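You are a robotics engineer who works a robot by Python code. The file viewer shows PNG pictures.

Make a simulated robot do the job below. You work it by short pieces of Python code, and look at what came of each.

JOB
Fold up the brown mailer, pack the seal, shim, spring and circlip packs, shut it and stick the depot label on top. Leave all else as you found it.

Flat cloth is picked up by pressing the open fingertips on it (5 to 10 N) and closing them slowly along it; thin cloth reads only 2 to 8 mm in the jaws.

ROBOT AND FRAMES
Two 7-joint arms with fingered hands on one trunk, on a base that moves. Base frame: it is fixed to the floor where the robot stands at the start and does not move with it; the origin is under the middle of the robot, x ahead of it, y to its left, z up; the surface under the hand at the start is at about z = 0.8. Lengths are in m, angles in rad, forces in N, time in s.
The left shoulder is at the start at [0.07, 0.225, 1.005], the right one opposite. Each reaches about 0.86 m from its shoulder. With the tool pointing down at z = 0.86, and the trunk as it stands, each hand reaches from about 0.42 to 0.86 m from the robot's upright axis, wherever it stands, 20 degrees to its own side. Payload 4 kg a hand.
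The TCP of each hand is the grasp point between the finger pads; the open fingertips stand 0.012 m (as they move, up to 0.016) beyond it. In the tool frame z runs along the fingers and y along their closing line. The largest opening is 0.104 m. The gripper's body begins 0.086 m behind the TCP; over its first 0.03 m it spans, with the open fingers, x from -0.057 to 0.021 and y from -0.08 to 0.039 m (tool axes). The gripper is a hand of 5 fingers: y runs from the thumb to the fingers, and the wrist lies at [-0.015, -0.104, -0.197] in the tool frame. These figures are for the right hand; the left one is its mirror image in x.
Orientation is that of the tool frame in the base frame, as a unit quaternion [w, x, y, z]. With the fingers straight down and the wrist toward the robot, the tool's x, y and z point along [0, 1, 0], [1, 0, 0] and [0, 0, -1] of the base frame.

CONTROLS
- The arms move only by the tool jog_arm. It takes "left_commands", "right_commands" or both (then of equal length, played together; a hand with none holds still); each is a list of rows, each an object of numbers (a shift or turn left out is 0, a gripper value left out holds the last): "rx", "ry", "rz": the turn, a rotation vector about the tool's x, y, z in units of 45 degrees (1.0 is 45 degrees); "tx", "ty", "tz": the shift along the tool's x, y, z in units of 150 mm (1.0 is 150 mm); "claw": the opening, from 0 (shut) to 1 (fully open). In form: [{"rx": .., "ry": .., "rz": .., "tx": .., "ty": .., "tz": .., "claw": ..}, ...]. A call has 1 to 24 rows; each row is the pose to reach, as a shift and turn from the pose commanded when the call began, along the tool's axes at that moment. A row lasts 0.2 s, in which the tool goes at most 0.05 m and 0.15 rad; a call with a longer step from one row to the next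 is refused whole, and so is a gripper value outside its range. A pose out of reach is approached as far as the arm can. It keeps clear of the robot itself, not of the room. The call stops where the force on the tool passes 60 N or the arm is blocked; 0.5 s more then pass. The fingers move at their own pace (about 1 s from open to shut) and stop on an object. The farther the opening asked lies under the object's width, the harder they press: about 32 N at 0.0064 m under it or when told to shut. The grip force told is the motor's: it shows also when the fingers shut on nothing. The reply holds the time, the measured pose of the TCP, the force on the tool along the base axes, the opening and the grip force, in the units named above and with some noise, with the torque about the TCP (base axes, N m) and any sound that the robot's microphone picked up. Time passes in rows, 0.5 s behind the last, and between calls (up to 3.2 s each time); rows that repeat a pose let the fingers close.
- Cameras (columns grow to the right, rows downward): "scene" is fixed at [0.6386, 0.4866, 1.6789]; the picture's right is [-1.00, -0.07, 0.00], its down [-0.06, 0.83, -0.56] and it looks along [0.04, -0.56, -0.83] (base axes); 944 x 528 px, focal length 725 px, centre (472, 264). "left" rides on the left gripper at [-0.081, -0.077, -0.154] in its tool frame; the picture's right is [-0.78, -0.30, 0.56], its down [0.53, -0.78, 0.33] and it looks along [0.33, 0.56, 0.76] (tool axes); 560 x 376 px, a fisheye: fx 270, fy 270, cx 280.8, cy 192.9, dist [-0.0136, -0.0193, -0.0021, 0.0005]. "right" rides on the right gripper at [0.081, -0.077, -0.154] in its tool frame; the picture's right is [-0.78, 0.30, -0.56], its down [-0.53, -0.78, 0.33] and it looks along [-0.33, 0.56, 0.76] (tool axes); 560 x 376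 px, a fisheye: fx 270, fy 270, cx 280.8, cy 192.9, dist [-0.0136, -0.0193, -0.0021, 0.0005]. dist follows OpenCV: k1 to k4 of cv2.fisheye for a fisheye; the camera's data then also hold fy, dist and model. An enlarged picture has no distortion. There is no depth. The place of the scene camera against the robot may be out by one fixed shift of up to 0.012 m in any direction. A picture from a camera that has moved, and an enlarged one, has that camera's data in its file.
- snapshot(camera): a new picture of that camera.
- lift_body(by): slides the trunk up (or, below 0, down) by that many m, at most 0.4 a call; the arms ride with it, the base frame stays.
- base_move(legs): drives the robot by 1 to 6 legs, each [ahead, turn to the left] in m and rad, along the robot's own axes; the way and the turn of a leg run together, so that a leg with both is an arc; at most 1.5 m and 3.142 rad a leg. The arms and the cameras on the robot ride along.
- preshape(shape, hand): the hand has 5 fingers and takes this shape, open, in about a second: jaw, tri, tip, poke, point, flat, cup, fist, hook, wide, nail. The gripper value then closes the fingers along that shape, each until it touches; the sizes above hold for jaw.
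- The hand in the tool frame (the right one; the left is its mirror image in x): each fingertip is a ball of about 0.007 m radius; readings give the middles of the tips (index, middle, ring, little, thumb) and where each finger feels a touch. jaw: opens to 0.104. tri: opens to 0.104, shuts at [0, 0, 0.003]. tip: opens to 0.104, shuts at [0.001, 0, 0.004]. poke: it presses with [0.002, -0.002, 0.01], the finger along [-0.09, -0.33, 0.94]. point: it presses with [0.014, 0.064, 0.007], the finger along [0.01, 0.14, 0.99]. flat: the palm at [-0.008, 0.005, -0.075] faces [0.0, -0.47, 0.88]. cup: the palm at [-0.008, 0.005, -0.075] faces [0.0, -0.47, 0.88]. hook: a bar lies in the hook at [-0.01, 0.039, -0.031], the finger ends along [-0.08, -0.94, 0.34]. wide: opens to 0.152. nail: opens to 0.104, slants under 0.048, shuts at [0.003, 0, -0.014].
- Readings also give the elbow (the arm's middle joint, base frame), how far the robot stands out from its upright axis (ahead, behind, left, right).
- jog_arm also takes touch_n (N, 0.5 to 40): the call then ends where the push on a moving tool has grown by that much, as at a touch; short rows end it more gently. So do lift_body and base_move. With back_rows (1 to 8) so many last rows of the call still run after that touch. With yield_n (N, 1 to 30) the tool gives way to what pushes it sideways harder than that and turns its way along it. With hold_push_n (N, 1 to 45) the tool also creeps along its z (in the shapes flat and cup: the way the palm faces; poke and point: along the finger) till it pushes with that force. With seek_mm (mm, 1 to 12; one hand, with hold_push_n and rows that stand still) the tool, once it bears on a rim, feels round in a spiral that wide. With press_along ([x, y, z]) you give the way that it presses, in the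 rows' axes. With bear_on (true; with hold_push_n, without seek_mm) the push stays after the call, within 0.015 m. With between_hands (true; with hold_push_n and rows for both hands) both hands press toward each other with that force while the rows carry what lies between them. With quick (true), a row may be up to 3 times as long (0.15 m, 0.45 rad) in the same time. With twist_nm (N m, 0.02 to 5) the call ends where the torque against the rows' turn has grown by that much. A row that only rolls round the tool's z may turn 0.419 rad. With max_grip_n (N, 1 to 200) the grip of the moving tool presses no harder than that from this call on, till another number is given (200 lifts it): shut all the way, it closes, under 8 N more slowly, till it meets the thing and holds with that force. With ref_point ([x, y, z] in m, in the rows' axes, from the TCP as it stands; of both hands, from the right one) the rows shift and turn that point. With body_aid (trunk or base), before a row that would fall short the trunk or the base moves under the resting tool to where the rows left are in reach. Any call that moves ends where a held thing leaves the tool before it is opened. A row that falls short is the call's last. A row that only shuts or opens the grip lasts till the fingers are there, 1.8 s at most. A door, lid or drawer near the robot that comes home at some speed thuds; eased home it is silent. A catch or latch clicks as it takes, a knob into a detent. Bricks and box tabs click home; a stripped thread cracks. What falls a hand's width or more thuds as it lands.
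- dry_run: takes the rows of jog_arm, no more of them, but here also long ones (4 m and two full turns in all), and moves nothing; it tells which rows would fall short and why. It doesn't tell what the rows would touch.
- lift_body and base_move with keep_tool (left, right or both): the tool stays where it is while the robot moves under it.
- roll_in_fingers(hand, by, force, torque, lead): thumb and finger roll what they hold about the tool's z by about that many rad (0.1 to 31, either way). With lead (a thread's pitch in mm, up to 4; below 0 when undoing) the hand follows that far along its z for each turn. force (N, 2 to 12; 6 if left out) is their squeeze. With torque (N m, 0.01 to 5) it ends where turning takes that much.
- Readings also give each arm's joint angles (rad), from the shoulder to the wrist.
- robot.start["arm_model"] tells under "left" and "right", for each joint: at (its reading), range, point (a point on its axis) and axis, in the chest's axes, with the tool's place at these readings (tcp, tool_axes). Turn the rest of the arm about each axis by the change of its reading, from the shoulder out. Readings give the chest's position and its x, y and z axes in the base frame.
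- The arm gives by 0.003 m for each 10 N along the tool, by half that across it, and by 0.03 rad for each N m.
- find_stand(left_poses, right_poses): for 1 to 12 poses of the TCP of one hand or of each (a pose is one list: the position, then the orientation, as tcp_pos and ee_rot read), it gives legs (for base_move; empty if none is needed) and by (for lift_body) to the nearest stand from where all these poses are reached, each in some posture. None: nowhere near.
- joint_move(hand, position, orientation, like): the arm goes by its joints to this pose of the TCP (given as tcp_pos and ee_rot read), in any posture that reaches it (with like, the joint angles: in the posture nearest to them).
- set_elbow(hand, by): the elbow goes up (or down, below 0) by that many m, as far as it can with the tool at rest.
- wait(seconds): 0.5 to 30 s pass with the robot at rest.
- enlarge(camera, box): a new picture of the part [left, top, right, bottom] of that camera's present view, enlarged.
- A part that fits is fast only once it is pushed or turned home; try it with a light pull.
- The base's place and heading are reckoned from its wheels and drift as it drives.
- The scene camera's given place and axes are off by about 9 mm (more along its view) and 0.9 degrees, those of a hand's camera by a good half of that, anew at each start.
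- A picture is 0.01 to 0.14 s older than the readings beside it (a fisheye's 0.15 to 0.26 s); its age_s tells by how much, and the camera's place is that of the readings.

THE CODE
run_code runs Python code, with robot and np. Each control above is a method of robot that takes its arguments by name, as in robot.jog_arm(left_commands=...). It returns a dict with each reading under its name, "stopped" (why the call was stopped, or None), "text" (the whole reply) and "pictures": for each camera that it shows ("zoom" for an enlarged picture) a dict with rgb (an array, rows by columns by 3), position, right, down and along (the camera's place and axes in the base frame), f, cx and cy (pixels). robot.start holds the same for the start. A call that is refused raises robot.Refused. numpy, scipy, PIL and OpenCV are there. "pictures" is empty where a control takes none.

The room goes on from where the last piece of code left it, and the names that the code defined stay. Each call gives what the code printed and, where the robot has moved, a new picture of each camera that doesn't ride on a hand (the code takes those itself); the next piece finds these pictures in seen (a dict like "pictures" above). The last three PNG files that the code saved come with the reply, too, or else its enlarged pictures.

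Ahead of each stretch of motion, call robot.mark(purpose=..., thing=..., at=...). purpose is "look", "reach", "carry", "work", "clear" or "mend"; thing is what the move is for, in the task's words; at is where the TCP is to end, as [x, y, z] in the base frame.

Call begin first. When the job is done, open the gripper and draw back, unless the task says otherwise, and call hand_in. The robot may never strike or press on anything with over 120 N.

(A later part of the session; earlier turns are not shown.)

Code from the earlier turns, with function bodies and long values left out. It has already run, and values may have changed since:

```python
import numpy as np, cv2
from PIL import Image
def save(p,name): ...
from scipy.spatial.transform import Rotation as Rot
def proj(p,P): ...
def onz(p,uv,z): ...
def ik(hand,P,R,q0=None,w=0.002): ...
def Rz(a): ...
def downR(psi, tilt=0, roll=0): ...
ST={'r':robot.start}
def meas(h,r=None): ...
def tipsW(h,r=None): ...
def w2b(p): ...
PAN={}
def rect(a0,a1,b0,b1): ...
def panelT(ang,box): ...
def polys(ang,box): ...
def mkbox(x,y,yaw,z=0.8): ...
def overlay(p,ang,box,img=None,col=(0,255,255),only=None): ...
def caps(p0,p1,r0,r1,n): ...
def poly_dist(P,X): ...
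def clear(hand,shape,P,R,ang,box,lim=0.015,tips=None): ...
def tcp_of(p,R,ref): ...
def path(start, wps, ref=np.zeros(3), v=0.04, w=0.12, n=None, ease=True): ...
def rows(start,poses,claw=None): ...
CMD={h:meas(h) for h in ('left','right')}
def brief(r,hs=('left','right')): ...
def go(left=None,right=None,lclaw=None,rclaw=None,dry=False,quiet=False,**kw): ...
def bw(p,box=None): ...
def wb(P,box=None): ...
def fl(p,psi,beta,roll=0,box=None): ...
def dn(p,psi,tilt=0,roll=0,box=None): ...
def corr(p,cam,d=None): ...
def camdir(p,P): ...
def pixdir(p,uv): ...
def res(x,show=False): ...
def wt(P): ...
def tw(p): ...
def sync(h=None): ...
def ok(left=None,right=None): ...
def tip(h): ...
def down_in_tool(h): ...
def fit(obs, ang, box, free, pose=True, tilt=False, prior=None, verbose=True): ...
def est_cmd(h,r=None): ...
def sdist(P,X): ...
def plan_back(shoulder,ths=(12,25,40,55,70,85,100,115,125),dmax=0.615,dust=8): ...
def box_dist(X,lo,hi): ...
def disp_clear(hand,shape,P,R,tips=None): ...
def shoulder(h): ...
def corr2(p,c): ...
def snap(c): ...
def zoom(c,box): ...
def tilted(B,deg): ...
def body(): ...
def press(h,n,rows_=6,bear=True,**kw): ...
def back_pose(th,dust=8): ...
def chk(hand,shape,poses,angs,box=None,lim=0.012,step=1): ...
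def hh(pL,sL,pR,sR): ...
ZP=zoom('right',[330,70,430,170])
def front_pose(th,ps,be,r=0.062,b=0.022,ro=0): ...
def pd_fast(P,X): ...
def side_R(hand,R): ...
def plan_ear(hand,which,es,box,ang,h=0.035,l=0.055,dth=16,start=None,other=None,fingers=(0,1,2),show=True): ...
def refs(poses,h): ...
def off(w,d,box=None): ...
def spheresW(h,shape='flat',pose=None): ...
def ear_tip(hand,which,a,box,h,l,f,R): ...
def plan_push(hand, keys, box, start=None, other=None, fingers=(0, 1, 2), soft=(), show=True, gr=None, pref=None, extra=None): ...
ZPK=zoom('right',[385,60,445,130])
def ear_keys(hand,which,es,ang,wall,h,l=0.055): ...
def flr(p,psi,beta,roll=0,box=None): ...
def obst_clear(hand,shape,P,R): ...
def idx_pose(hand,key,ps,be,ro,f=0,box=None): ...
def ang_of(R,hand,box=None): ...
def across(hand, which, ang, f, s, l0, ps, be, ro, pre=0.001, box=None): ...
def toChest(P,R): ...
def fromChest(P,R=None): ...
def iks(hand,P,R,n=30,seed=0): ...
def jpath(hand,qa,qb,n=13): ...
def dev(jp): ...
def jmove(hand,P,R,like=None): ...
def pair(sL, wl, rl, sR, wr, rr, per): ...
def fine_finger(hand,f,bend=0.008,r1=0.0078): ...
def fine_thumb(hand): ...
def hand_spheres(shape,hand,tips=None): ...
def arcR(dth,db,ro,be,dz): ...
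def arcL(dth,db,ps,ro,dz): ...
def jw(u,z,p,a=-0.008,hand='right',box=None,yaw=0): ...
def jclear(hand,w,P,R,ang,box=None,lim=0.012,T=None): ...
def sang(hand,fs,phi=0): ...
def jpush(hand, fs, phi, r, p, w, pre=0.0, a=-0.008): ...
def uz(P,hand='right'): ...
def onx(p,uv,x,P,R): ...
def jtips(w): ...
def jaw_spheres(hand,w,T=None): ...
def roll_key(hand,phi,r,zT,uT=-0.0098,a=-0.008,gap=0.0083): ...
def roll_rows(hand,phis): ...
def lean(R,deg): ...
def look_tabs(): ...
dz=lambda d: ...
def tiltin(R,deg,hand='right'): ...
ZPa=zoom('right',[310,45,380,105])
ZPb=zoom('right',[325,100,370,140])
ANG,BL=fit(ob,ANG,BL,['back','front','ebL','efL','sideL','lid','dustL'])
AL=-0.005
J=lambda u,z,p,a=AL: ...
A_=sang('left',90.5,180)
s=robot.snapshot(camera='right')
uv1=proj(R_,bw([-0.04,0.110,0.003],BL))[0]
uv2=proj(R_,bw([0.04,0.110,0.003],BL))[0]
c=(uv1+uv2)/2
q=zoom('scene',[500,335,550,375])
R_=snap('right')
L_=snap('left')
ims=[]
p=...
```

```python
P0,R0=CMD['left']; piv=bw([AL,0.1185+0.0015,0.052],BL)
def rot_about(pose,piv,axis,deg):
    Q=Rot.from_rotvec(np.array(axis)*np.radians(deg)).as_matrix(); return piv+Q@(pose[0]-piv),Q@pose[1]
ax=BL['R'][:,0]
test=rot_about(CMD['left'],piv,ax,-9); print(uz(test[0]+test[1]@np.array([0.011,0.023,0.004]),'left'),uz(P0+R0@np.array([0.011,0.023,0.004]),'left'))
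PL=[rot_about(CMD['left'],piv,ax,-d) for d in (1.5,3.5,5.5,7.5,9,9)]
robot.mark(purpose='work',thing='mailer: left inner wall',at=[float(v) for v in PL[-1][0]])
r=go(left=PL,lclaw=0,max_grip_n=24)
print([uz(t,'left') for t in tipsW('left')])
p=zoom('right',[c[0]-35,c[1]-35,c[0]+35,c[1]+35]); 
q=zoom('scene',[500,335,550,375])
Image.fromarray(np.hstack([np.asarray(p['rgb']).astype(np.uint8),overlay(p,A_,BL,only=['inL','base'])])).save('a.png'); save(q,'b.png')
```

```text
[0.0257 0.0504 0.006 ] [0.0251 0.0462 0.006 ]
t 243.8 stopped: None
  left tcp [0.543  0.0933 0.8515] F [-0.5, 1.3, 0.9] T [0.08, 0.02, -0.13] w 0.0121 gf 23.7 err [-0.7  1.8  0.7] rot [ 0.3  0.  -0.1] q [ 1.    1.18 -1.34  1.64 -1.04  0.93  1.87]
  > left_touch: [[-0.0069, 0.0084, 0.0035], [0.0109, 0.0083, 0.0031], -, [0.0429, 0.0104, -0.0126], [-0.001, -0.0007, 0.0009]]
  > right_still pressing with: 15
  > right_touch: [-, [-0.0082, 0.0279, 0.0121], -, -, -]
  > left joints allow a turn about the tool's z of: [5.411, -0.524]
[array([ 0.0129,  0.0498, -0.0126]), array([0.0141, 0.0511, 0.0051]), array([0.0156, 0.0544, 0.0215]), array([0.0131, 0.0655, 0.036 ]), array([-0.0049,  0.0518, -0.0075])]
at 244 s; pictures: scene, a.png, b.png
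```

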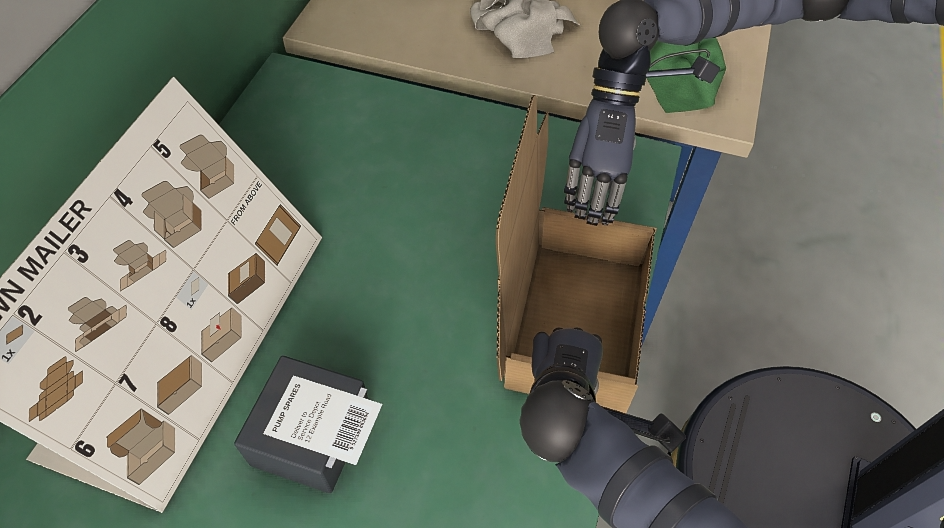

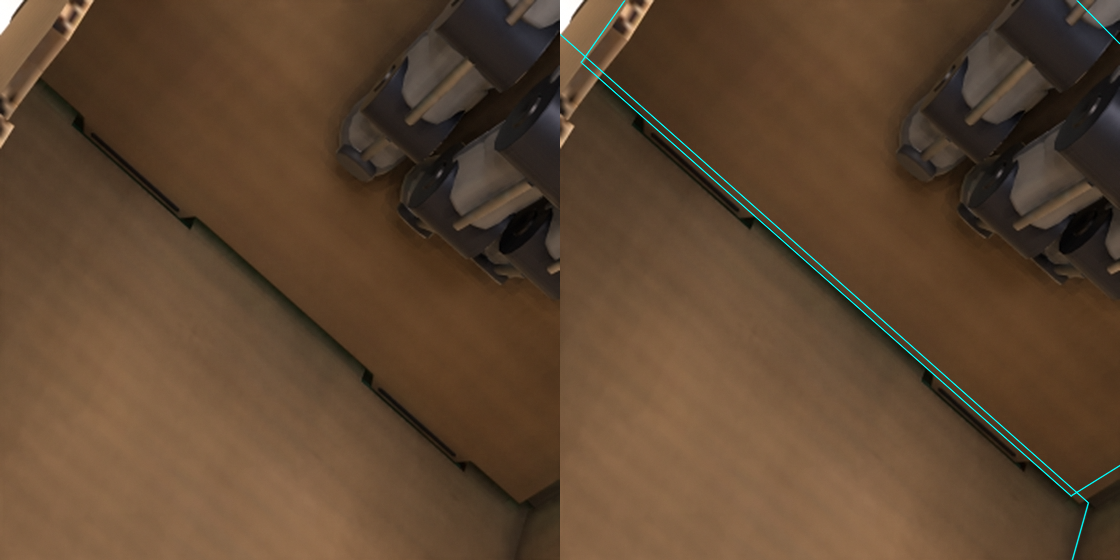

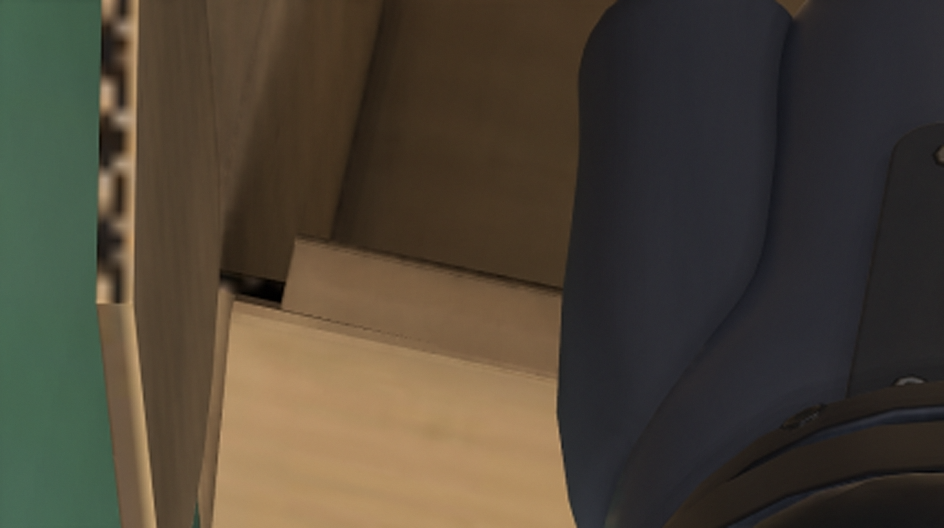

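```python
def hh2(pL,wL,pR,wR,TL=None):
    A,NA=jaw_spheres('left',wL,TL);B,NB=jaw_spheres('right',wR); XA=A[:,:3]@pL[1].T+pL[0]; XB=B[:,:3]@pR[1].T+pR[0]
    d=np.linalg.norm(XA[:,None]-XB[None],axis=2)-A[:,3:4]-B[None,:,3]; i,j=np.unravel_index(d.argmin(),d.shape); return '%s-%s %.0f'%(NA[i],NB[j],d.min()*1000)
ANG.update(sideL=90,stripL=75,inL=105)
qR=np.array(ST['r']['right_joint angles'])
for psi in (0,20,40,60):
  for tilt,roll in ((0,0),(10,0),(10,8),(10,-8),(0,8),(0,-8)):
    w=0.046; R=BL['R']@downR(psi,tilt,roll); tip=bw([-0.058,0.1185-0.0068,0.090],BL); P=tip-R@jtips(w)[0]
    q,e,m=ik('right',*toChest(P,R),q0=qR)
    print(psi,tilt,roll,hh2(meas('left'),0.004,(P,R),w),jclear('right',w,P,R,ANG,lim=0.008),'ik',round(e,4),round(m,2),q.round(2))
```

```text
0 0 0 index-middle 15 {'efL': 'index 1', 'sideL': 'index -0', 'stripL': 'index -5', 'inL': 'index -5'} ik 0.0 0.04 [ 1.24 -0.36 -1.65  1.43  0.61 -1.6   1.61]
0 10 0 index-middle 22 {'efL': 'index 1', 'sideL': 'index -0', 'stripL': 'index -5', 'inL': 'index -5'} ik 0.0 0.05 [ 0.98 -0.35 -1.57  1.5   0.17 -1.7   1.49]
0 10 8 index-middle 22 {'efL': 'index 1', 'sideL': 'index -0', 'stripL': 'index -5', 'inL': 'index -5'} ik 0.0 0.14 [ 0.92 -0.26 -1.54  1.59  0.12 -1.61  1.52]
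0 10 -8 index-middle 22 {'efL': 'index 1', 'sideL': 'index -0', 'stripL': 'index -5', 'inL': 'index -5'} ik 0.0078 0.0 [ 0.96 -0.4  -1.57  1.43  0.14 -1.77  1.4 ]
0 0 8 index-index 16 {'efL': 'index 1', 'sideL': 'index -0', 'stripL': 'index -5', 'inL': 'index -5'} ik 0.0 0.13 [ 1.18 -0.27 -1.62  1.53  0.55 -1.52  1.67]
0 0 -8 index-middle 15 {'efL': 'index 1', 'sideL': 'index -0', 'stripL': 'index -5', 'inL': 'index -5'} ik 0.0103 0.0 [ 1.13 -0.4  -1.57  1.38  0.48 -1.72  1.44]
20 0 0 index-middle 10 {'efL': 'index 1', 'sideL': 'index -0', 'stripL': 'index -5', 'inL': 'index -5'} ik 0.0 0.18 [ 1.21 -0.22 -1.61  1.55  0.61 -1.4   1.28]
20 10 0 index-middle 16 {'efL': 'index 1', 'sideL': 'index -0', 'stripL': 'index -5', 'inL': 'index -5'} ik 0.0 0.22 [ 1.01 -0.18 -1.56  1.65  0.26 -1.44  1.24]
20 10 8 index-middle 15 {'efL': 'index 1', 'sideL': 'index -0', 'stripL': 'index -5', 'inL': 'index -5'} ik 0.0 0.3 [ 0.98 -0.1  -1.52  1.69  0.28 -1.31  1.26]
20 10 -8 index-ring 18 {'efL': 'index 1', 'sideL': 'index -0', 'stripL': 'index -5', 'inL': 'index -5'} ik 0.0 0.14 [ 1.01 -0.26 -1.57  1.59  0.21 -1.56  1.18]
20 0 8 index-middle 8 {'efL': 'index 1', 'sideL': 'index -0', 'stripL': 'index -5', 'inL': 'index -5'} ik 0.0 0.26 [ 1.17 -0.15 -1.57  1.6   0.61 -1.3   1.3 ]
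20 0 -8 index-ring 10 {'efL': 'index 1', 'sideL': 'index -0', 'stripL': 'index -5', 'inL': 'index -5'} ik 0.0 0.1 [ 1.23 -0.31 -1.64  1.49  0.59 -1.5   1.23]
40 0 0 index-ring -1 {'efL': 'index 1', 'sideL': 'index -0', 'stripL': 'index -5', 'inL': 'index -5'} ik 0.0 0.28 [ 1.19 -0.12 -1.55  1.57  0.72 -1.19  0.86]
40 10 0 index-ring 6 {'efL': 'index 1', 'sideL': 'index -0', 'stripL': 'index -5', 'inL': 'index -5'} ik 0.0 0.35 [ 1.03 -0.05 -1.5   1.68  0.44 -1.14  0.88]
40 10 8 index-ring 4 {'efL': 'index 1', 'sideL': 'index -0', 'stripL': 'index -5', 'inL': 'index -5'} ik 0.0 0.41 [ 1.01  0.   -1.46  1.67  0.55 -1.02  0.85]
40 10 -8 index-ring 7 {'efL': 'index 1', 'sideL': 'index -0', 'stripL': 'index -5', 'inL': 'index -5'} ik 0.0 0.3 [ 1.03 -0.11 -1.53  1.68  0.33 -1.27  0.87]
40 0 8 index-ring -1 {'efL': 'index 1', 'sideL': 'index -0', 'stripL': 'index -5', 'inL': 'index -5'} ik 0.0 0.33 [ 1.16 -0.07 -1.51  1.56  0.81 -1.09  0.84]
40 0 -8 index-ring 1 {'efL': 'index 1', 'sideL': 'index -0', 'stripL': 'index -5', 'inL': 'index -5'} ik 0.0 0.22 [ 1.2  -0.18 -1.58  1.56  0.63 -1.29  0.87]
60 0 0 index-ring -9 {'front': 'thumb 2', 'efL': 'index 1', 'sideL': 'index -0', 'stripL': 'index -5', 'inL': 'index -5'} ik 0.0 0.33 [ 1.19 -0.07 -1.5   1.49  0.97 -1.02  0.35]
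60 10 0 index-little -5 {'front': 'thumb -1', 'efL': 'index 1', 'sideL': 'index -0', 'stripL': 'index -5', 'inL': 'index -5'} ik 0.0 0.42 [ 1.06  0.02 -1.44  1.6   0.8  -0.9   0.36]
60 10 8 index-ring -8 {'front': 'thumb -2', 'efL': 'index 1', 'sideL': 'index -0', 'stripL': 'index -5', 'inL': 'index -5'} ik 0.0 0.43 [ 1.06  0.03 -1.42  1.53  1.01 -0.84  0.25]
60 10 -8 index-little -3 {'front': 'thumb -1', 'efL': 'index 1', 'sideL': 'index -0', 'stripL': 'index -5', 'inL': 'index -5'} ik 0.0 0.39 [ 1.04 -0.01 -1.47  1.65  0.6  -0.99  0.43]
60 0 8 index-ring -13 {'front': 'thumb 1', 'efL': 'index 1', 'sideL': 'index -0', 'stripL': 'index -5', 'inL': 'index -5'} ik 0.0 0.34 [ 1.18 -0.06 -1.47  1.43  1.14 -0.97  0.27]
60 0 -8 index-little -9 {'front': 'thumb 3', 'efL': 'index 1', 'sideL': 'index -0', 'stripL': 'index -5', 'inL': 'index -5'} ik 0.0 0.3 [ 1.19 -0.1  -1.52  1.54  0.81 -1.09  0.41]
at 244 s; pictures: none, as the robot has not moved
```

```python
q=zoom('scene',[500,335,550,375])
for uv in ((298,238),(562,288),(233,300),(556,378),(283,308)):
    print(uv,[uz(onz(q,uv,BL['C'][2]+z),'left') for z in (0.086,0.089)])
L_=snap('left'); uv=proj(L_,bw([-0.074,0.114,0.085],BL))[0]; pl=zoom('left',[uv[0]-25,uv[1]-25,uv[0]+25,uv[1]+25]); save(pl,'a.png')
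q2=zoom('scene',[600,360,650,400]); save(q2,'b.png')
wR=0.046; RR=BL['R']@downR(15,10,0); IT=jtips(wR)[0]
cur=est_cmd('right'); print(uz(cur[0]),uz(meas('right')[0]),uz(CMD['right'][0]))
```

```text
(298, 238) [array([0.0078, 0.086 , 0.0733]), array([0.0063, 0.089 , 0.0731])]
(562, 288) [array([0.0085, 0.086 , 0.0489]), array([0.007 , 0.089 , 0.0488])]
(233, 300) [array([0.0003, 0.086 , 0.0777]), array([-0.0012,  0.089 ,  0.0775])]
(556, 378) [array([-0.0005,  0.086 ,  0.0477]), array([-0.002 ,  0.089 ,  0.0477])]
(283, 308) [array([0.0006, 0.086 , 0.0731]), array([-0.0009,  0.089 ,  0.0729])]
[-0.0237  0.0932 -0.0013] [-0.0238  0.0979 -0.0013] [-0.0252  0.0922 -0.0031]
at 244 s; pictures: a.png, b.png
```

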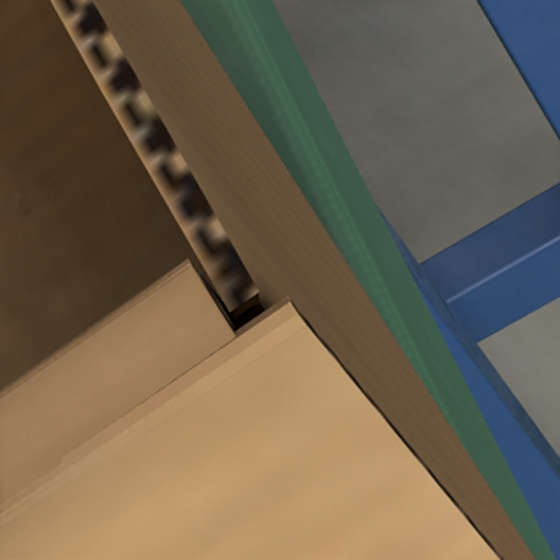

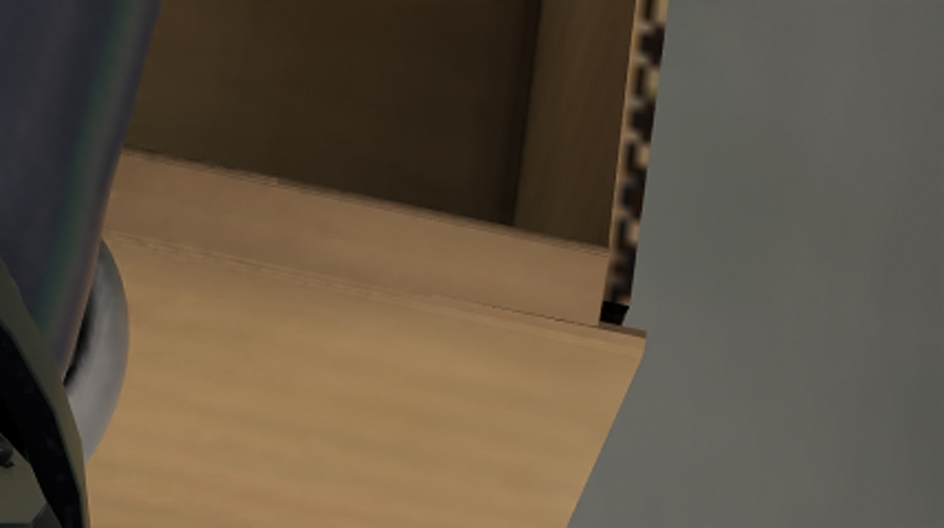

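```python
for uv in ((606,249),(123,151),(600,322)): print(uv,[uz(onz(q2,uv,BL['C'][2]+z),'left') for z in (0.086,0.089)])
CMD['right']=est_cmd('right')
P0,R0=CMD['right']; t0=P0+R0@IT
UC=0.0066
wps=[(t0+[0,0,0.022],R0),(bw([-0.040,0.0,0.135],BL),BL['R']@downR(45,6,0)),(bw([-0.058,0.1185-UC-0.012,0.118],BL),RR),(bw([-0.058,0.1185-UC,0.103],BL),RR)]
PR=path(CMD['right'],wps,ref=IT,v=0.035,w=0.13)
print(len(PR),ok(right=PR))
for i,(P,R) in enumerate(PR): print(i,hh2(meas('left'),0.004,(P,R),wR),jclear('right',wR,P,R,ANG,lim=0.010))
```

```text
(606, 249) [array([ 0.0088,  0.086 , -0.0746]), array([ 0.0073,  0.089 , -0.0742])]
(123, 151) [array([ 0.0082,  0.086 , -0.0315]), array([ 0.0067,  0.089 , -0.0313])]
(600, 322) [array([ 0.0016,  0.086 , -0.0749]), array([ 0.0001,  0.089 , -0.0745])]
15 True
0 middle-middle 182 {'sideR': 'middle 5', 'stripR': 'middle 3', 'inR': 'middle 3'}
1 middle-middle 184 {}
2 middle-index 182 {}
3 index-index 172 {}
4 index-index 157 {}
5 index-index 138 {}
6 index-index 118 {}
7 index-index 97 {}
8 index-index 79 {}
9 index-index 59 {}
10 index-index 40 {}
11 index-index 26 {}
12 index-middle 22 {}
13 index-middle 19 {}
14 index-middle 18 {'stripL': 'index 8', 'inL': 'index 8'}
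at 244 s; pictures: scene
```

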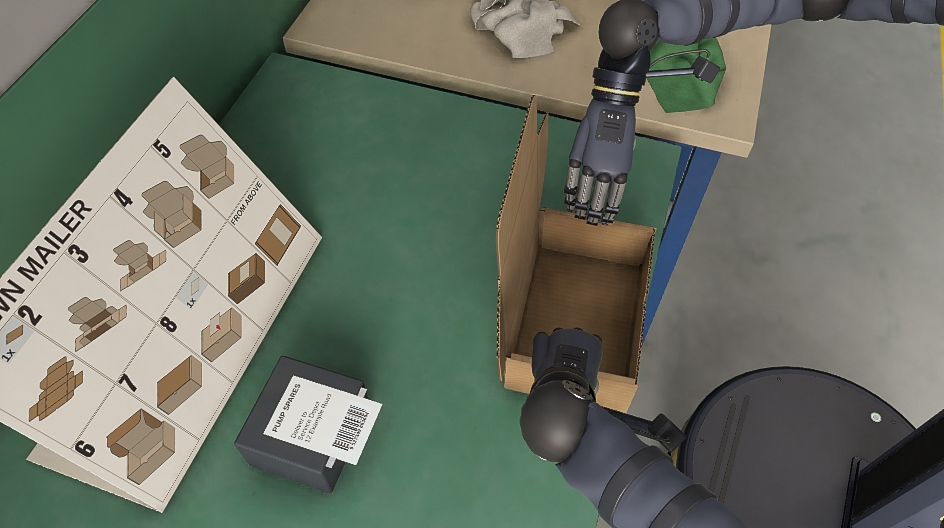

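```python
print(wt(bw([-0.058,0.112,0],BL)))
robot.mark(purpose='reach',thing='mailer: top of the left inner wall',at=[float(v) for v in PR[-1][0]])
r=go(right=PR)
print([uz(t,'left') for t in tipsW('right')]); print([uz(t,'left') for t in tipsW('left')], r['left_force'])
L_=snap('left'); uv=proj(L_,bw([-0.058,0.112,0.089],BL))[0]; pl=zoom('left',[uv[0]-45,uv[1]-45,uv[0]+45,uv[1]+45]); 
R_=snap('right'); uv=proj(R_,bw([-0.058,0.112,0.089],BL))[0]; pr=zoom('right',[uv[0]-45,uv[1]-45,uv[0]+45,uv[1]+45]);
Image.fromarray(np.hstack([cv2.resize(np.asarray(x['rgb']).astype(np.uint8),(700,700)) for x in (pl,pr)])).save('a.png')
```

```text
[0.0151 0.4841 0.    ]
t 247.9 stopped: None
  right tcp [0.4586 0.084  0.8955] F [0.3, 0.5, 0.5] T [-0.01, 0.0, -0.02] w 0.0461 gf 0.0 err [-1.9 -3.5 -5. ] rot [-0.4  0.2 -0.1] q [ 1.01 -0.22 -1.55  1.65  0.24 -1.54  1.3 ]
  > left_touch: [[-0.0063, 0.0095, 0.0037], [0.0108, 0.0062, 0.0025], [0.026, 0.0064, -0.0003], [0.0414, 0.0057, -0.0135], [-0.0016, -0.0014, 0.0012]]
  > right joints allow a turn about the tool's z of: [0.175, -2.269]
[array([ 0.011 ,  0.0963, -0.0598]), array([ 0.0265,  0.0964, -0.0559]), array([ 0.0425,  0.1014, -0.0521]), array([ 0.0586,  0.1127, -0.048 ]), array([ 0.0322,  0.0888, -0.116 ])]
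[array([ 0.0152,  0.0505, -0.0105]), array([0.0148, 0.0508, 0.0069]), array([0.0133, 0.055 , 0.0214]), array([0.0108, 0.0664, 0.0376]), array([-0.0028,  0.051 , -0.0058])] [0.0, 1.0, 2.0]
at 248 s; pictures: scene, a.png
```

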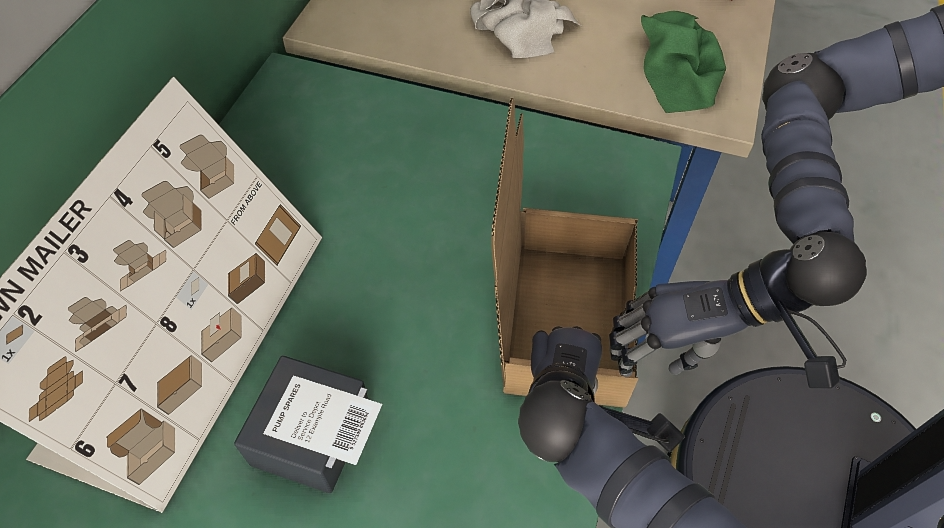

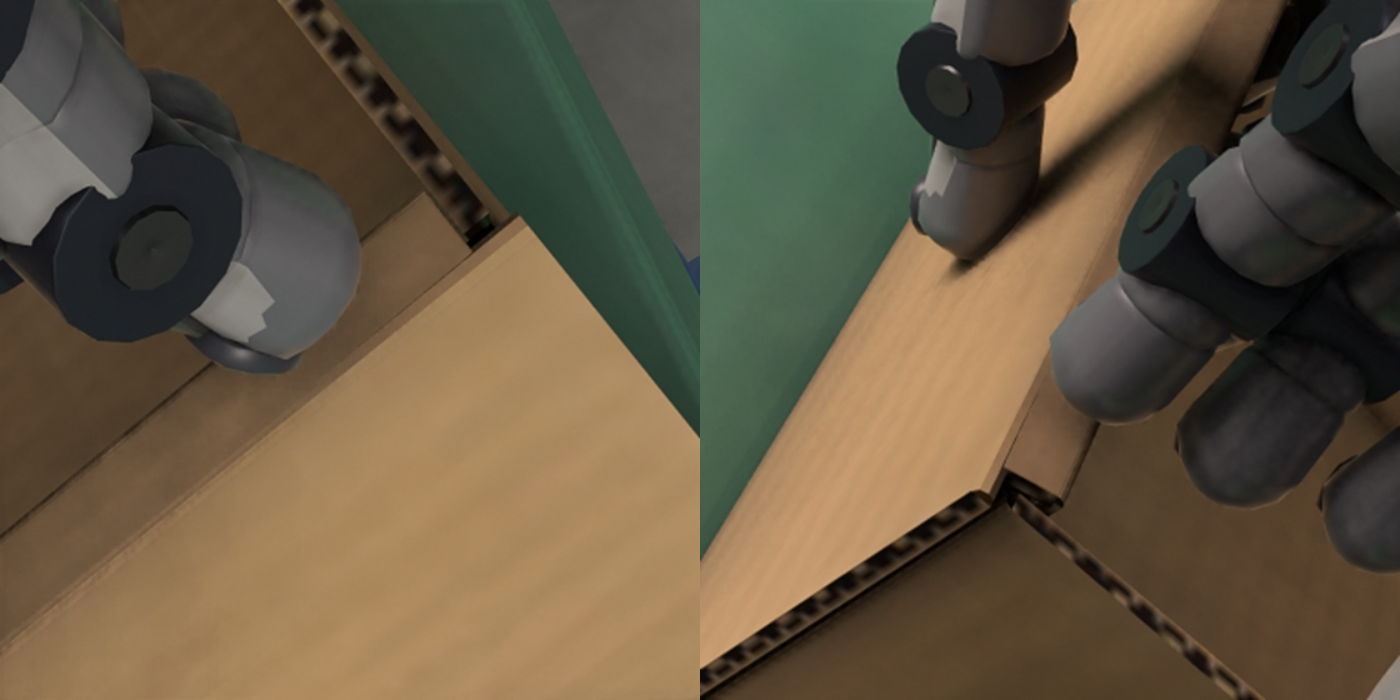

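```python
sync('right')
pz=zoom('scene',[490,190,680,420]); save(pz,'a.png')
p1=zoom('scene',[510,195,650,275]); save(p1,'b.png')
p2=zoom('scene',[495,335,645,420]); save(p2,'c.png')
```

```text
at 248 s; pictures: a.png, b.png, c.png
```

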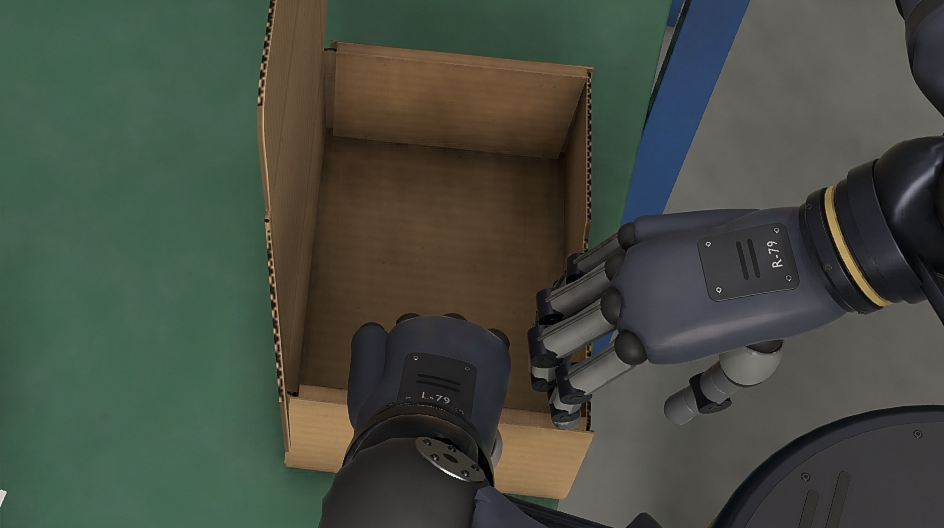

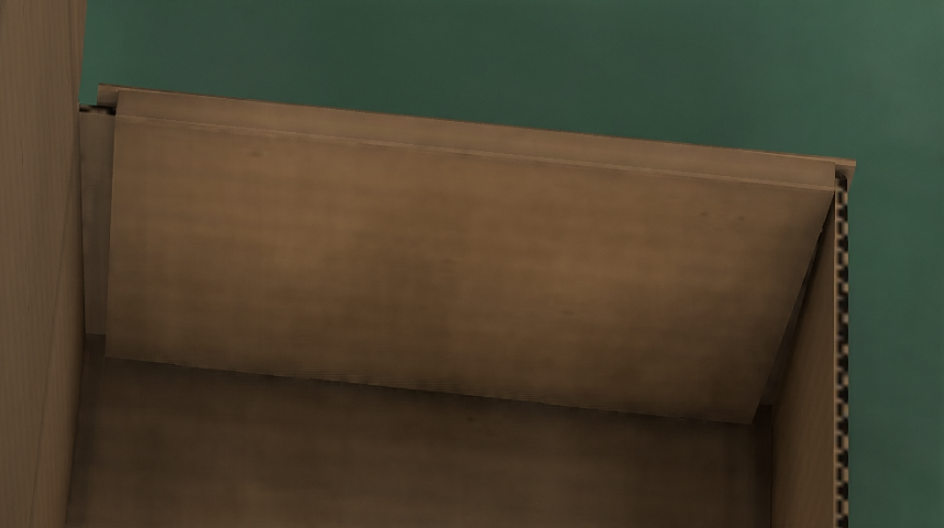

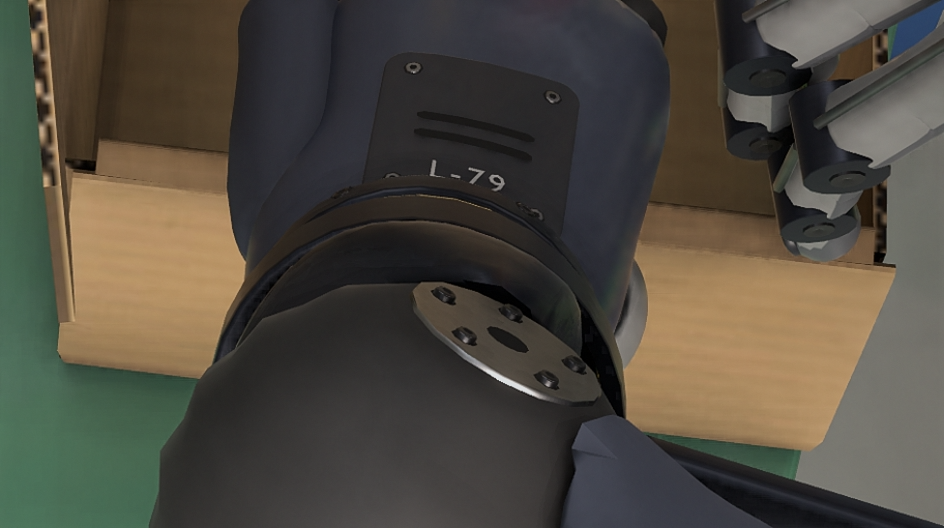

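```python
Z0=BL['C'][2]
cs={'RB':onz(p1,(100,84),Z0+0.0855),'RF':onz(p1,(855,160),Z0+0.0855),'LB':onz(p2,(73,173),Z0+0.0855),'LF':onz(p2,(895,266),Z0+0.0855)}
for k,v in cs.items(): print(k,v.round(4))
def boxfrom(cs,old=None):
    nom={'RB':(0.078,-0.119),'RF':(-0.078,-0.119),'LB':(0.078,0.119),'LF':(-0.078,0.119)}
    A=np.array([nom[k] for k in cs]);B=np.array([cs[k][:2] for k in cs]); a=A-A.mean(0); b=B-B.mean(0)
    th=np.arctan2((a[:,0]*b[:,1]-a[:,1]*b[:,0]).sum(),(a*b).sum()); R=Rz(np.degrees(th)); C=B.mean(0)-R[:2,:2]@A.mean(0)
    bx=dict(old or BL); bx.update(C=np.r_[C,Z0],yaw=np.degrees(th),R=R); print('box',C.round(4),np.degrees(th).round(2),'table',wt(bx['C']),{k:(wb(v,bx)[:2]*1000).round(1) for k,v in cs.items()}); return bx
BLold=BL; BL=boxfrom(cs)
for uv in ((100,141),(226,153),(650,204),(770,215)): print(uv,uz(onz(p2,uv,Z0+0.089),'left'))
print([uz(t,'left') for t in tipsW('right')][:2]); print([uz(t,'left') for t in tipsW('left')])
print(wt(tipsW('right')[0]))
```

```text
RB [ 0.6118 -0.152   0.8848]
RF [ 0.4559 -0.1425  0.8848]
LB [0.6266 0.0861 0.8848]
LF [0.4703 0.0951 0.8848]
box [ 0.5411 -0.0283] -3.48 table [0.0943 0.3753 0.    ] {'RB': array([  78. , -119.1]), 'RF': array([ -78.2, -119.1]), 'LB': array([ 78.3, 119.4]), 'LF': array([-78.2, 118.9])}
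(100, 141) [0.0048 0.089  0.0739]
(226, 153) [0.0053 0.089  0.0496]
(650, 204) [ 0.0049  0.089  -0.0313]
(770, 215) [ 0.0055  0.089  -0.054 ]
[array([ 0.0014,  0.0963, -0.0602]), array([ 0.0172,  0.0964, -0.058 ])]
[array([ 0.0109,  0.0505, -0.0116]), array([0.0125, 0.0508, 0.0057]), array([0.0126, 0.055 , 0.0203]), array([0.0118, 0.0664, 0.0367]), array([-0.0065,  0.051 , -0.0049])]
[0.0136 0.4794 0.0963]
at 248 s; pictures: none, as the robot has not moved
```

```python
ti=tipsW('right')[0]; P0,R0=CMD['right']
d=bw([-0.055,0.1185-0.0056,0.0985],BL)-ti; print(d)
robot.mark(purpose='work',thing='mailer: left tabs into their slots',at=[float(v) for v in P0+d+[0,0,-0.008]])
r=go(right=[(P0+d*0.4+[0,0,0.002],R0),(P0+d+[0,0,0.0005],R0),(P0+d,R0)],left=[CMD['left']]*3,lclaw=0,max_grip_n=7)
print([uz(t,'left') for t in tipsW('right')][:2])
r=go(right=[CMD['right']]*8,hold_push_n=35,press_along=down_in_tool('right'))
print([uz(t,'left') for t in tipsW('right')][:2])
L_=snap('left'); uv=proj(L_,bw([-0.058,0.112,0.089],BL))[0]; pl=zoom('left',[uv[0]-45,uv[1]-45,uv[0]+45,uv[1]+45]); 
R_=snap('right'); uv=proj(R_,bw([-0.058,0.112,0.089],BL))[0]; pr=zoom('right',[uv[0]-45,uv[1]-45,uv[0]+45,uv[1]+45]);
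Image.fromarray(np.hstack([cv2.resize(np.asarray(x['rgb']).astype(np.uint8),(700,700)) for x in (pl,pr)])).save('a.png')
```

```text
[ 0.0049 -0.0045  0.0022]
t 249.0 stopped: None
  left tcp [0.5434 0.0915 0.852 ] F [-0.9, -1.5, 1.6] T [0.0, 0.0, 0.02] w 0.0109 gf 7.2 err [-0.3  0.   1.2] rot [-0.3  0.1  0.1] q [ 1.    1.18 -1.34  1.64 -1.03  0.92  1.86]
  right tcp [0.4642 0.0793 0.8984] F [0.4, 0.4, 0.4] T [0.0, 0.03, 0.02] w 0.0461 gf 0.1 err [ 0.7 -0.2  0.7] rot [0. 0. 0.] q [ 1.02 -0.21 -1.54  1.64  0.25 -1.53  1.29]
  > left_touch: [[-0.0062, 0.0081, 0.004], [0.0108, 0.0057, 0.0024], -, [0.0425, 0.0044, -0.0132], [-0.0005, -0.0019, 0.0026]]
  > left joints allow a turn about the tool's z of: [3.491, -0.524]
  > right joints allow a turn about the tool's z of: [0.175, -2.269]
[array([ 0.0057,  0.0992, -0.0543]), array([ 0.0216,  0.0993, -0.0521])]
t 251.1 stopped: None
  right tcp [0.4629 0.083  0.8895] F [-4.2, -2.5, 33.6] T [0.41, -1.11, -0.01] w 0.0466 gf 0.1 err [0. 0. 0.] rot [0. 0. 0.] q [ 0.99 -0.19 -1.57  1.65  0.17 -1.49  1.32]
  > left_mean force: [0.98, 1.39, 0.55]
  > left_touch: [[-0.0054, 0.0062, 0.0038], [0.0114, 0.0048, 0.0025], -, -, [0.0014, -0.004, 0.003]]
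  > right_mean force: [-3.23, -1.76, 23.23]
  > right_touch: [[0.0089, 0.0335, 0.0118], -, -, -, -]
  > right joints allow a turn about the tool's z of: [0.175, -2.269]
  > heard: click, click
[array([ 0.0013,  0.094 , -0.055 ]), array([ 0.0178,  0.0918, -0.0536])]
at 251 s; pictures: scene, a.png
```

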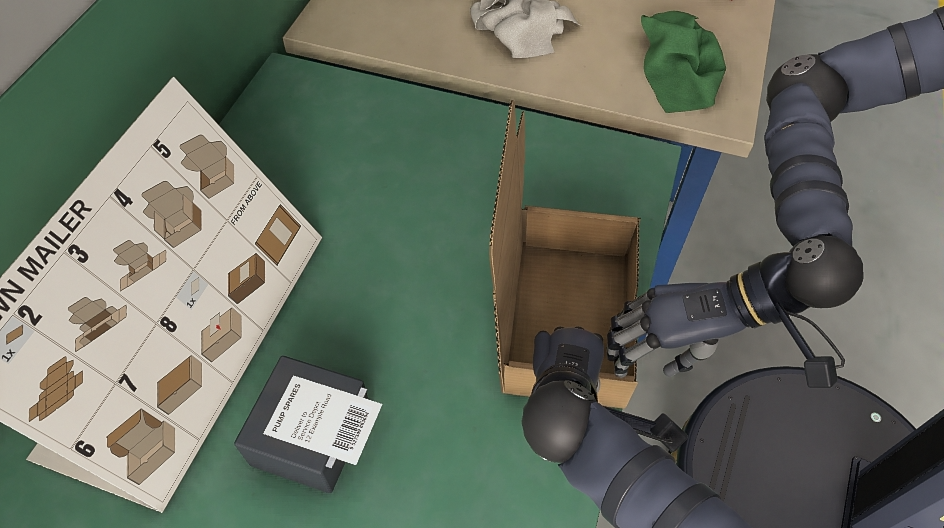

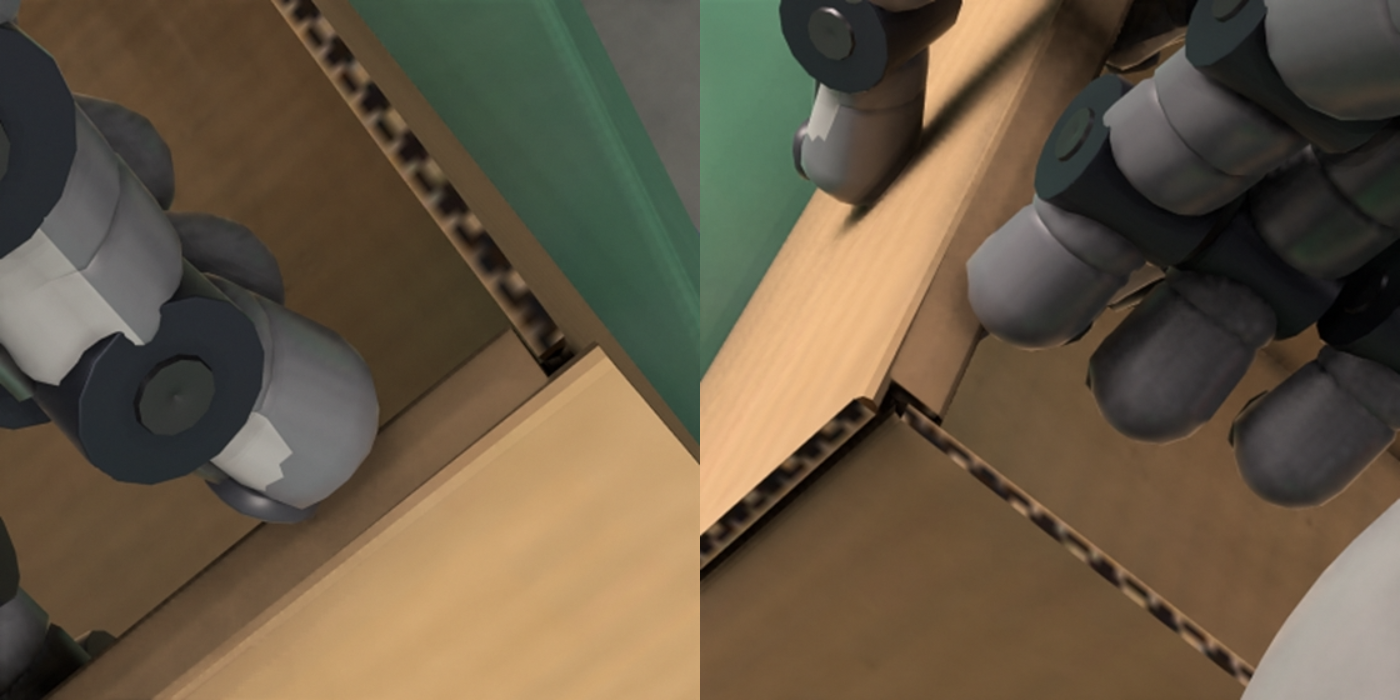

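```python
ANG.update(sideL=90,stripL=90,inL=90,efL=90,ebL=90,front=90,back=90)
sp=robot.start['pictures']; print(sp.keys())
Image.fromarray(np.asarray(sp['left']['rgb']).astype(np.uint8)).resize((1400,940),Image.LANCZOS).save('a.png')
Image.fromarray(np.hstack([np.asarray(snap(c_)['rgb']) for c_ in ('left','right')]).astype(np.uint8)).resize((1900,638),Image.LANCZOS).save('b.png')
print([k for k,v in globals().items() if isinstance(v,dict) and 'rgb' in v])
print(ST['r']['text'])
```

```text
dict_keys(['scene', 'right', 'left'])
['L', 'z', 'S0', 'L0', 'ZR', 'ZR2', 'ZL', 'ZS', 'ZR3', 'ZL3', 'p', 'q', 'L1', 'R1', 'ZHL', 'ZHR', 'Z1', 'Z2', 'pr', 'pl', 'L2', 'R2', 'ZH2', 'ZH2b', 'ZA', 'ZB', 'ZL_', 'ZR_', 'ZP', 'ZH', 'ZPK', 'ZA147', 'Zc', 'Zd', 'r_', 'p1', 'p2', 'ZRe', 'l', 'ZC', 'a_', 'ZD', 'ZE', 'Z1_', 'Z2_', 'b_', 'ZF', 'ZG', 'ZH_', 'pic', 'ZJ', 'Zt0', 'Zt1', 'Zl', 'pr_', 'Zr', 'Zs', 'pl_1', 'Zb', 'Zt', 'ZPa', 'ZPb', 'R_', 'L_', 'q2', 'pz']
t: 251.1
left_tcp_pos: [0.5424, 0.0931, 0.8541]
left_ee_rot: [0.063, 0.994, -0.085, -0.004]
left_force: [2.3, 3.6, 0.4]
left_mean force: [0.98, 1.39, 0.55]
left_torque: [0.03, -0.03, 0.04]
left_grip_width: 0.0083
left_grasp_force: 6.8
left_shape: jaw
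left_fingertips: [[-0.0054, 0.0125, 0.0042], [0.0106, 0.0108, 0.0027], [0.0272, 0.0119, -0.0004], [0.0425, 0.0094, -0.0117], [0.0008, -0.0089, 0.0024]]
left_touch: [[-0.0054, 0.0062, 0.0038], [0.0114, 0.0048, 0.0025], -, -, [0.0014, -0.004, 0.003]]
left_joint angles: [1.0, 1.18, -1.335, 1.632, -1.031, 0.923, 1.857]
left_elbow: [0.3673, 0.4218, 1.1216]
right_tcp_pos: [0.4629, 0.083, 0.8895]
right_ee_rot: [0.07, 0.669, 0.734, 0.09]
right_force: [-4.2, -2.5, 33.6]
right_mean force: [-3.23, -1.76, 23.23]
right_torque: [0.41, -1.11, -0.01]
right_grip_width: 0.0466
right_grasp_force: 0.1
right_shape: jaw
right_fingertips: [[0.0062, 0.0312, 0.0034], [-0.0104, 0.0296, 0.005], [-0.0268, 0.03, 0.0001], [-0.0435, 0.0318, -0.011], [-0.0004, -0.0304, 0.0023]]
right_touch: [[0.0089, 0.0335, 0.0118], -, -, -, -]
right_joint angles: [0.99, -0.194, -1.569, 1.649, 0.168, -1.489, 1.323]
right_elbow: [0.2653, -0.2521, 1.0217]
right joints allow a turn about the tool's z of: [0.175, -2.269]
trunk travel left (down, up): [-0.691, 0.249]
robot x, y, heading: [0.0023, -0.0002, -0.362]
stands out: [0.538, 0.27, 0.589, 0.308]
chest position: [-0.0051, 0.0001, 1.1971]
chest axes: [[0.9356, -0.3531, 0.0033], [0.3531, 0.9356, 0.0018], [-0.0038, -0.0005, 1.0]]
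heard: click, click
at 251 s; pictures: a.png, b.png
```

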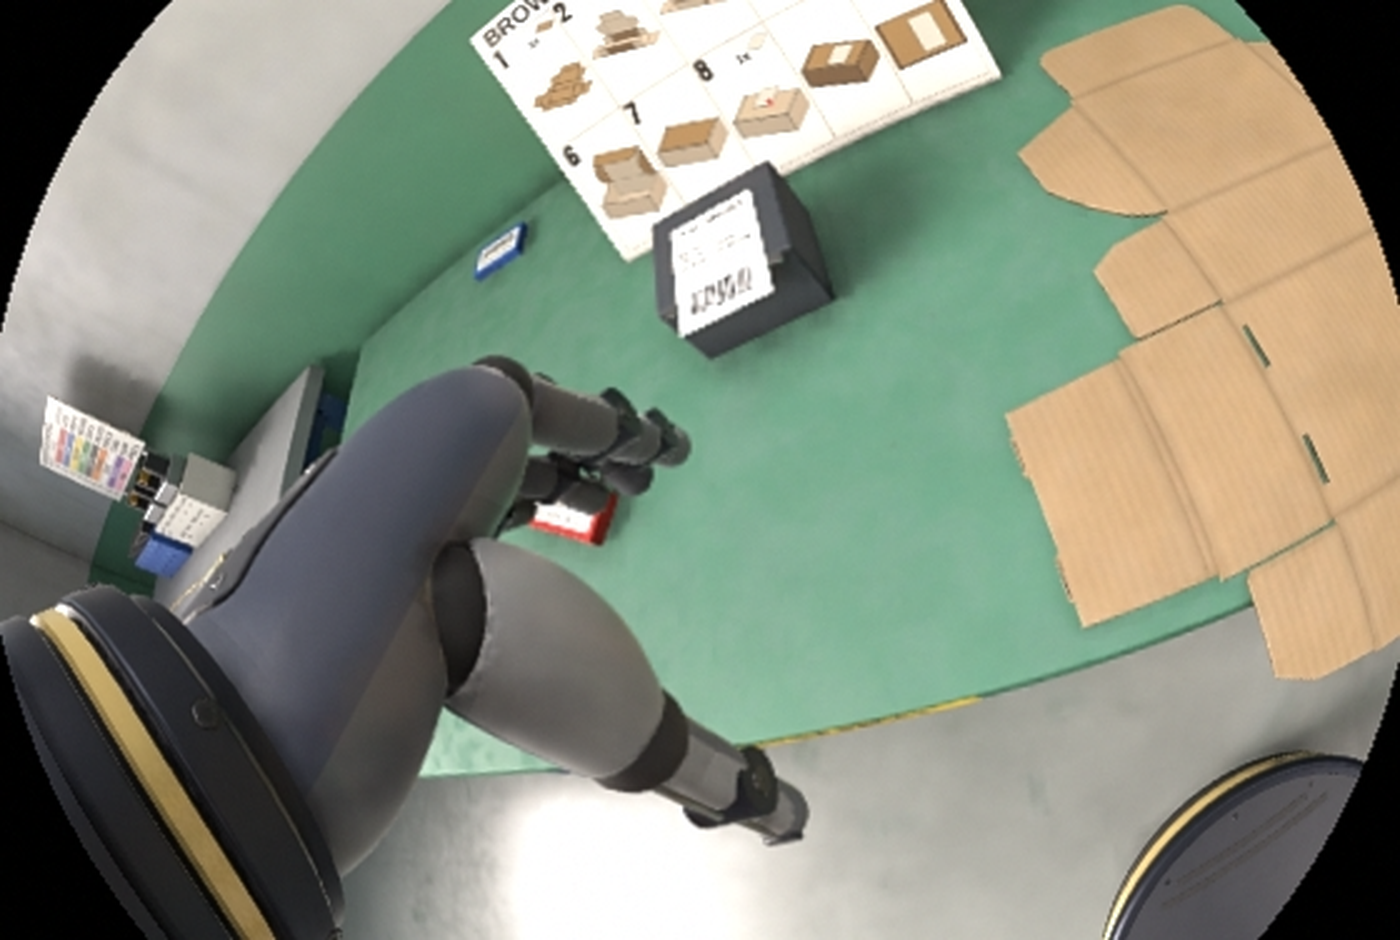

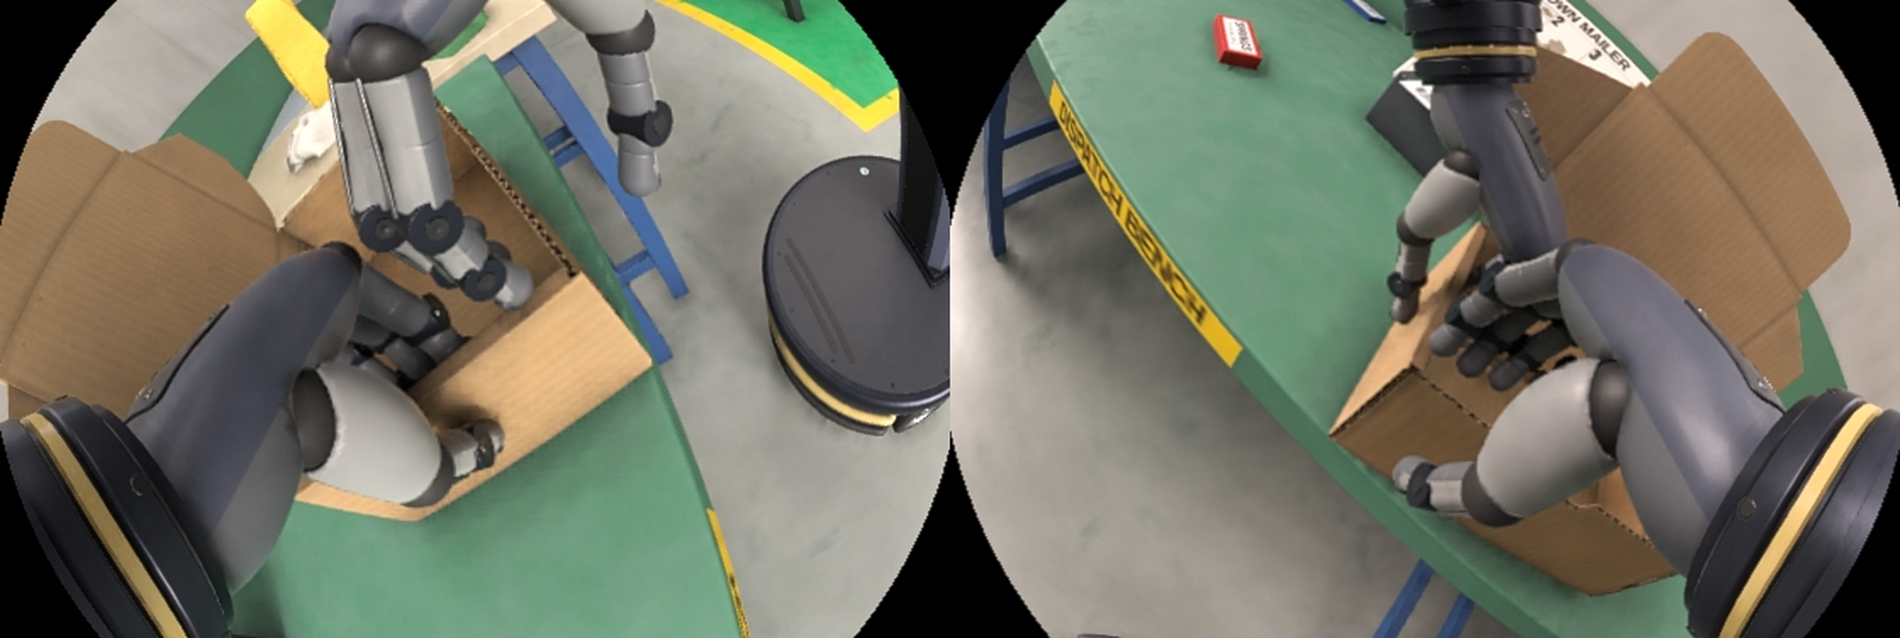

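```python
def sheet(ps,name,h=600):
    ims=[]
    for p in ps:
        a=np.asarray(p['rgb']).astype(np.uint8); ims.append(cv2.resize(a,(int(a.shape[1]*h/a.shape[0]),h),interpolation=cv2.INTER_CUBIC))
    Image.fromarray(np.hstack(ims)).save(name)
sheet([ZP,ZPK],'a.png'); sheet([ZPa,ZPb],'b.png')
ZN=zoom('right',[60,0,280,90]); ZN2=zoom('right',[140,0,200,50]); sheet([ZN,ZN2],'c.png')
for n in ('ZP','ZPK','ZPa','ZPb'): print(n,wt(np.array(globals()[n]['position'])),globals()[n]['rgb'].shape)
```

```text
ZP [0.0631 0.0906 0.1692] (560, 560, 3)
ZPK [0.0041 0.0922 0.1685] (560, 560, 3)
ZPa [0.0094 0.1397 0.2488] (560, 560, 3)
ZPb [0.0094 0.1397 0.2488] (560, 560, 3)
at 251 s; pictures: a.png, b.png, c.png
```

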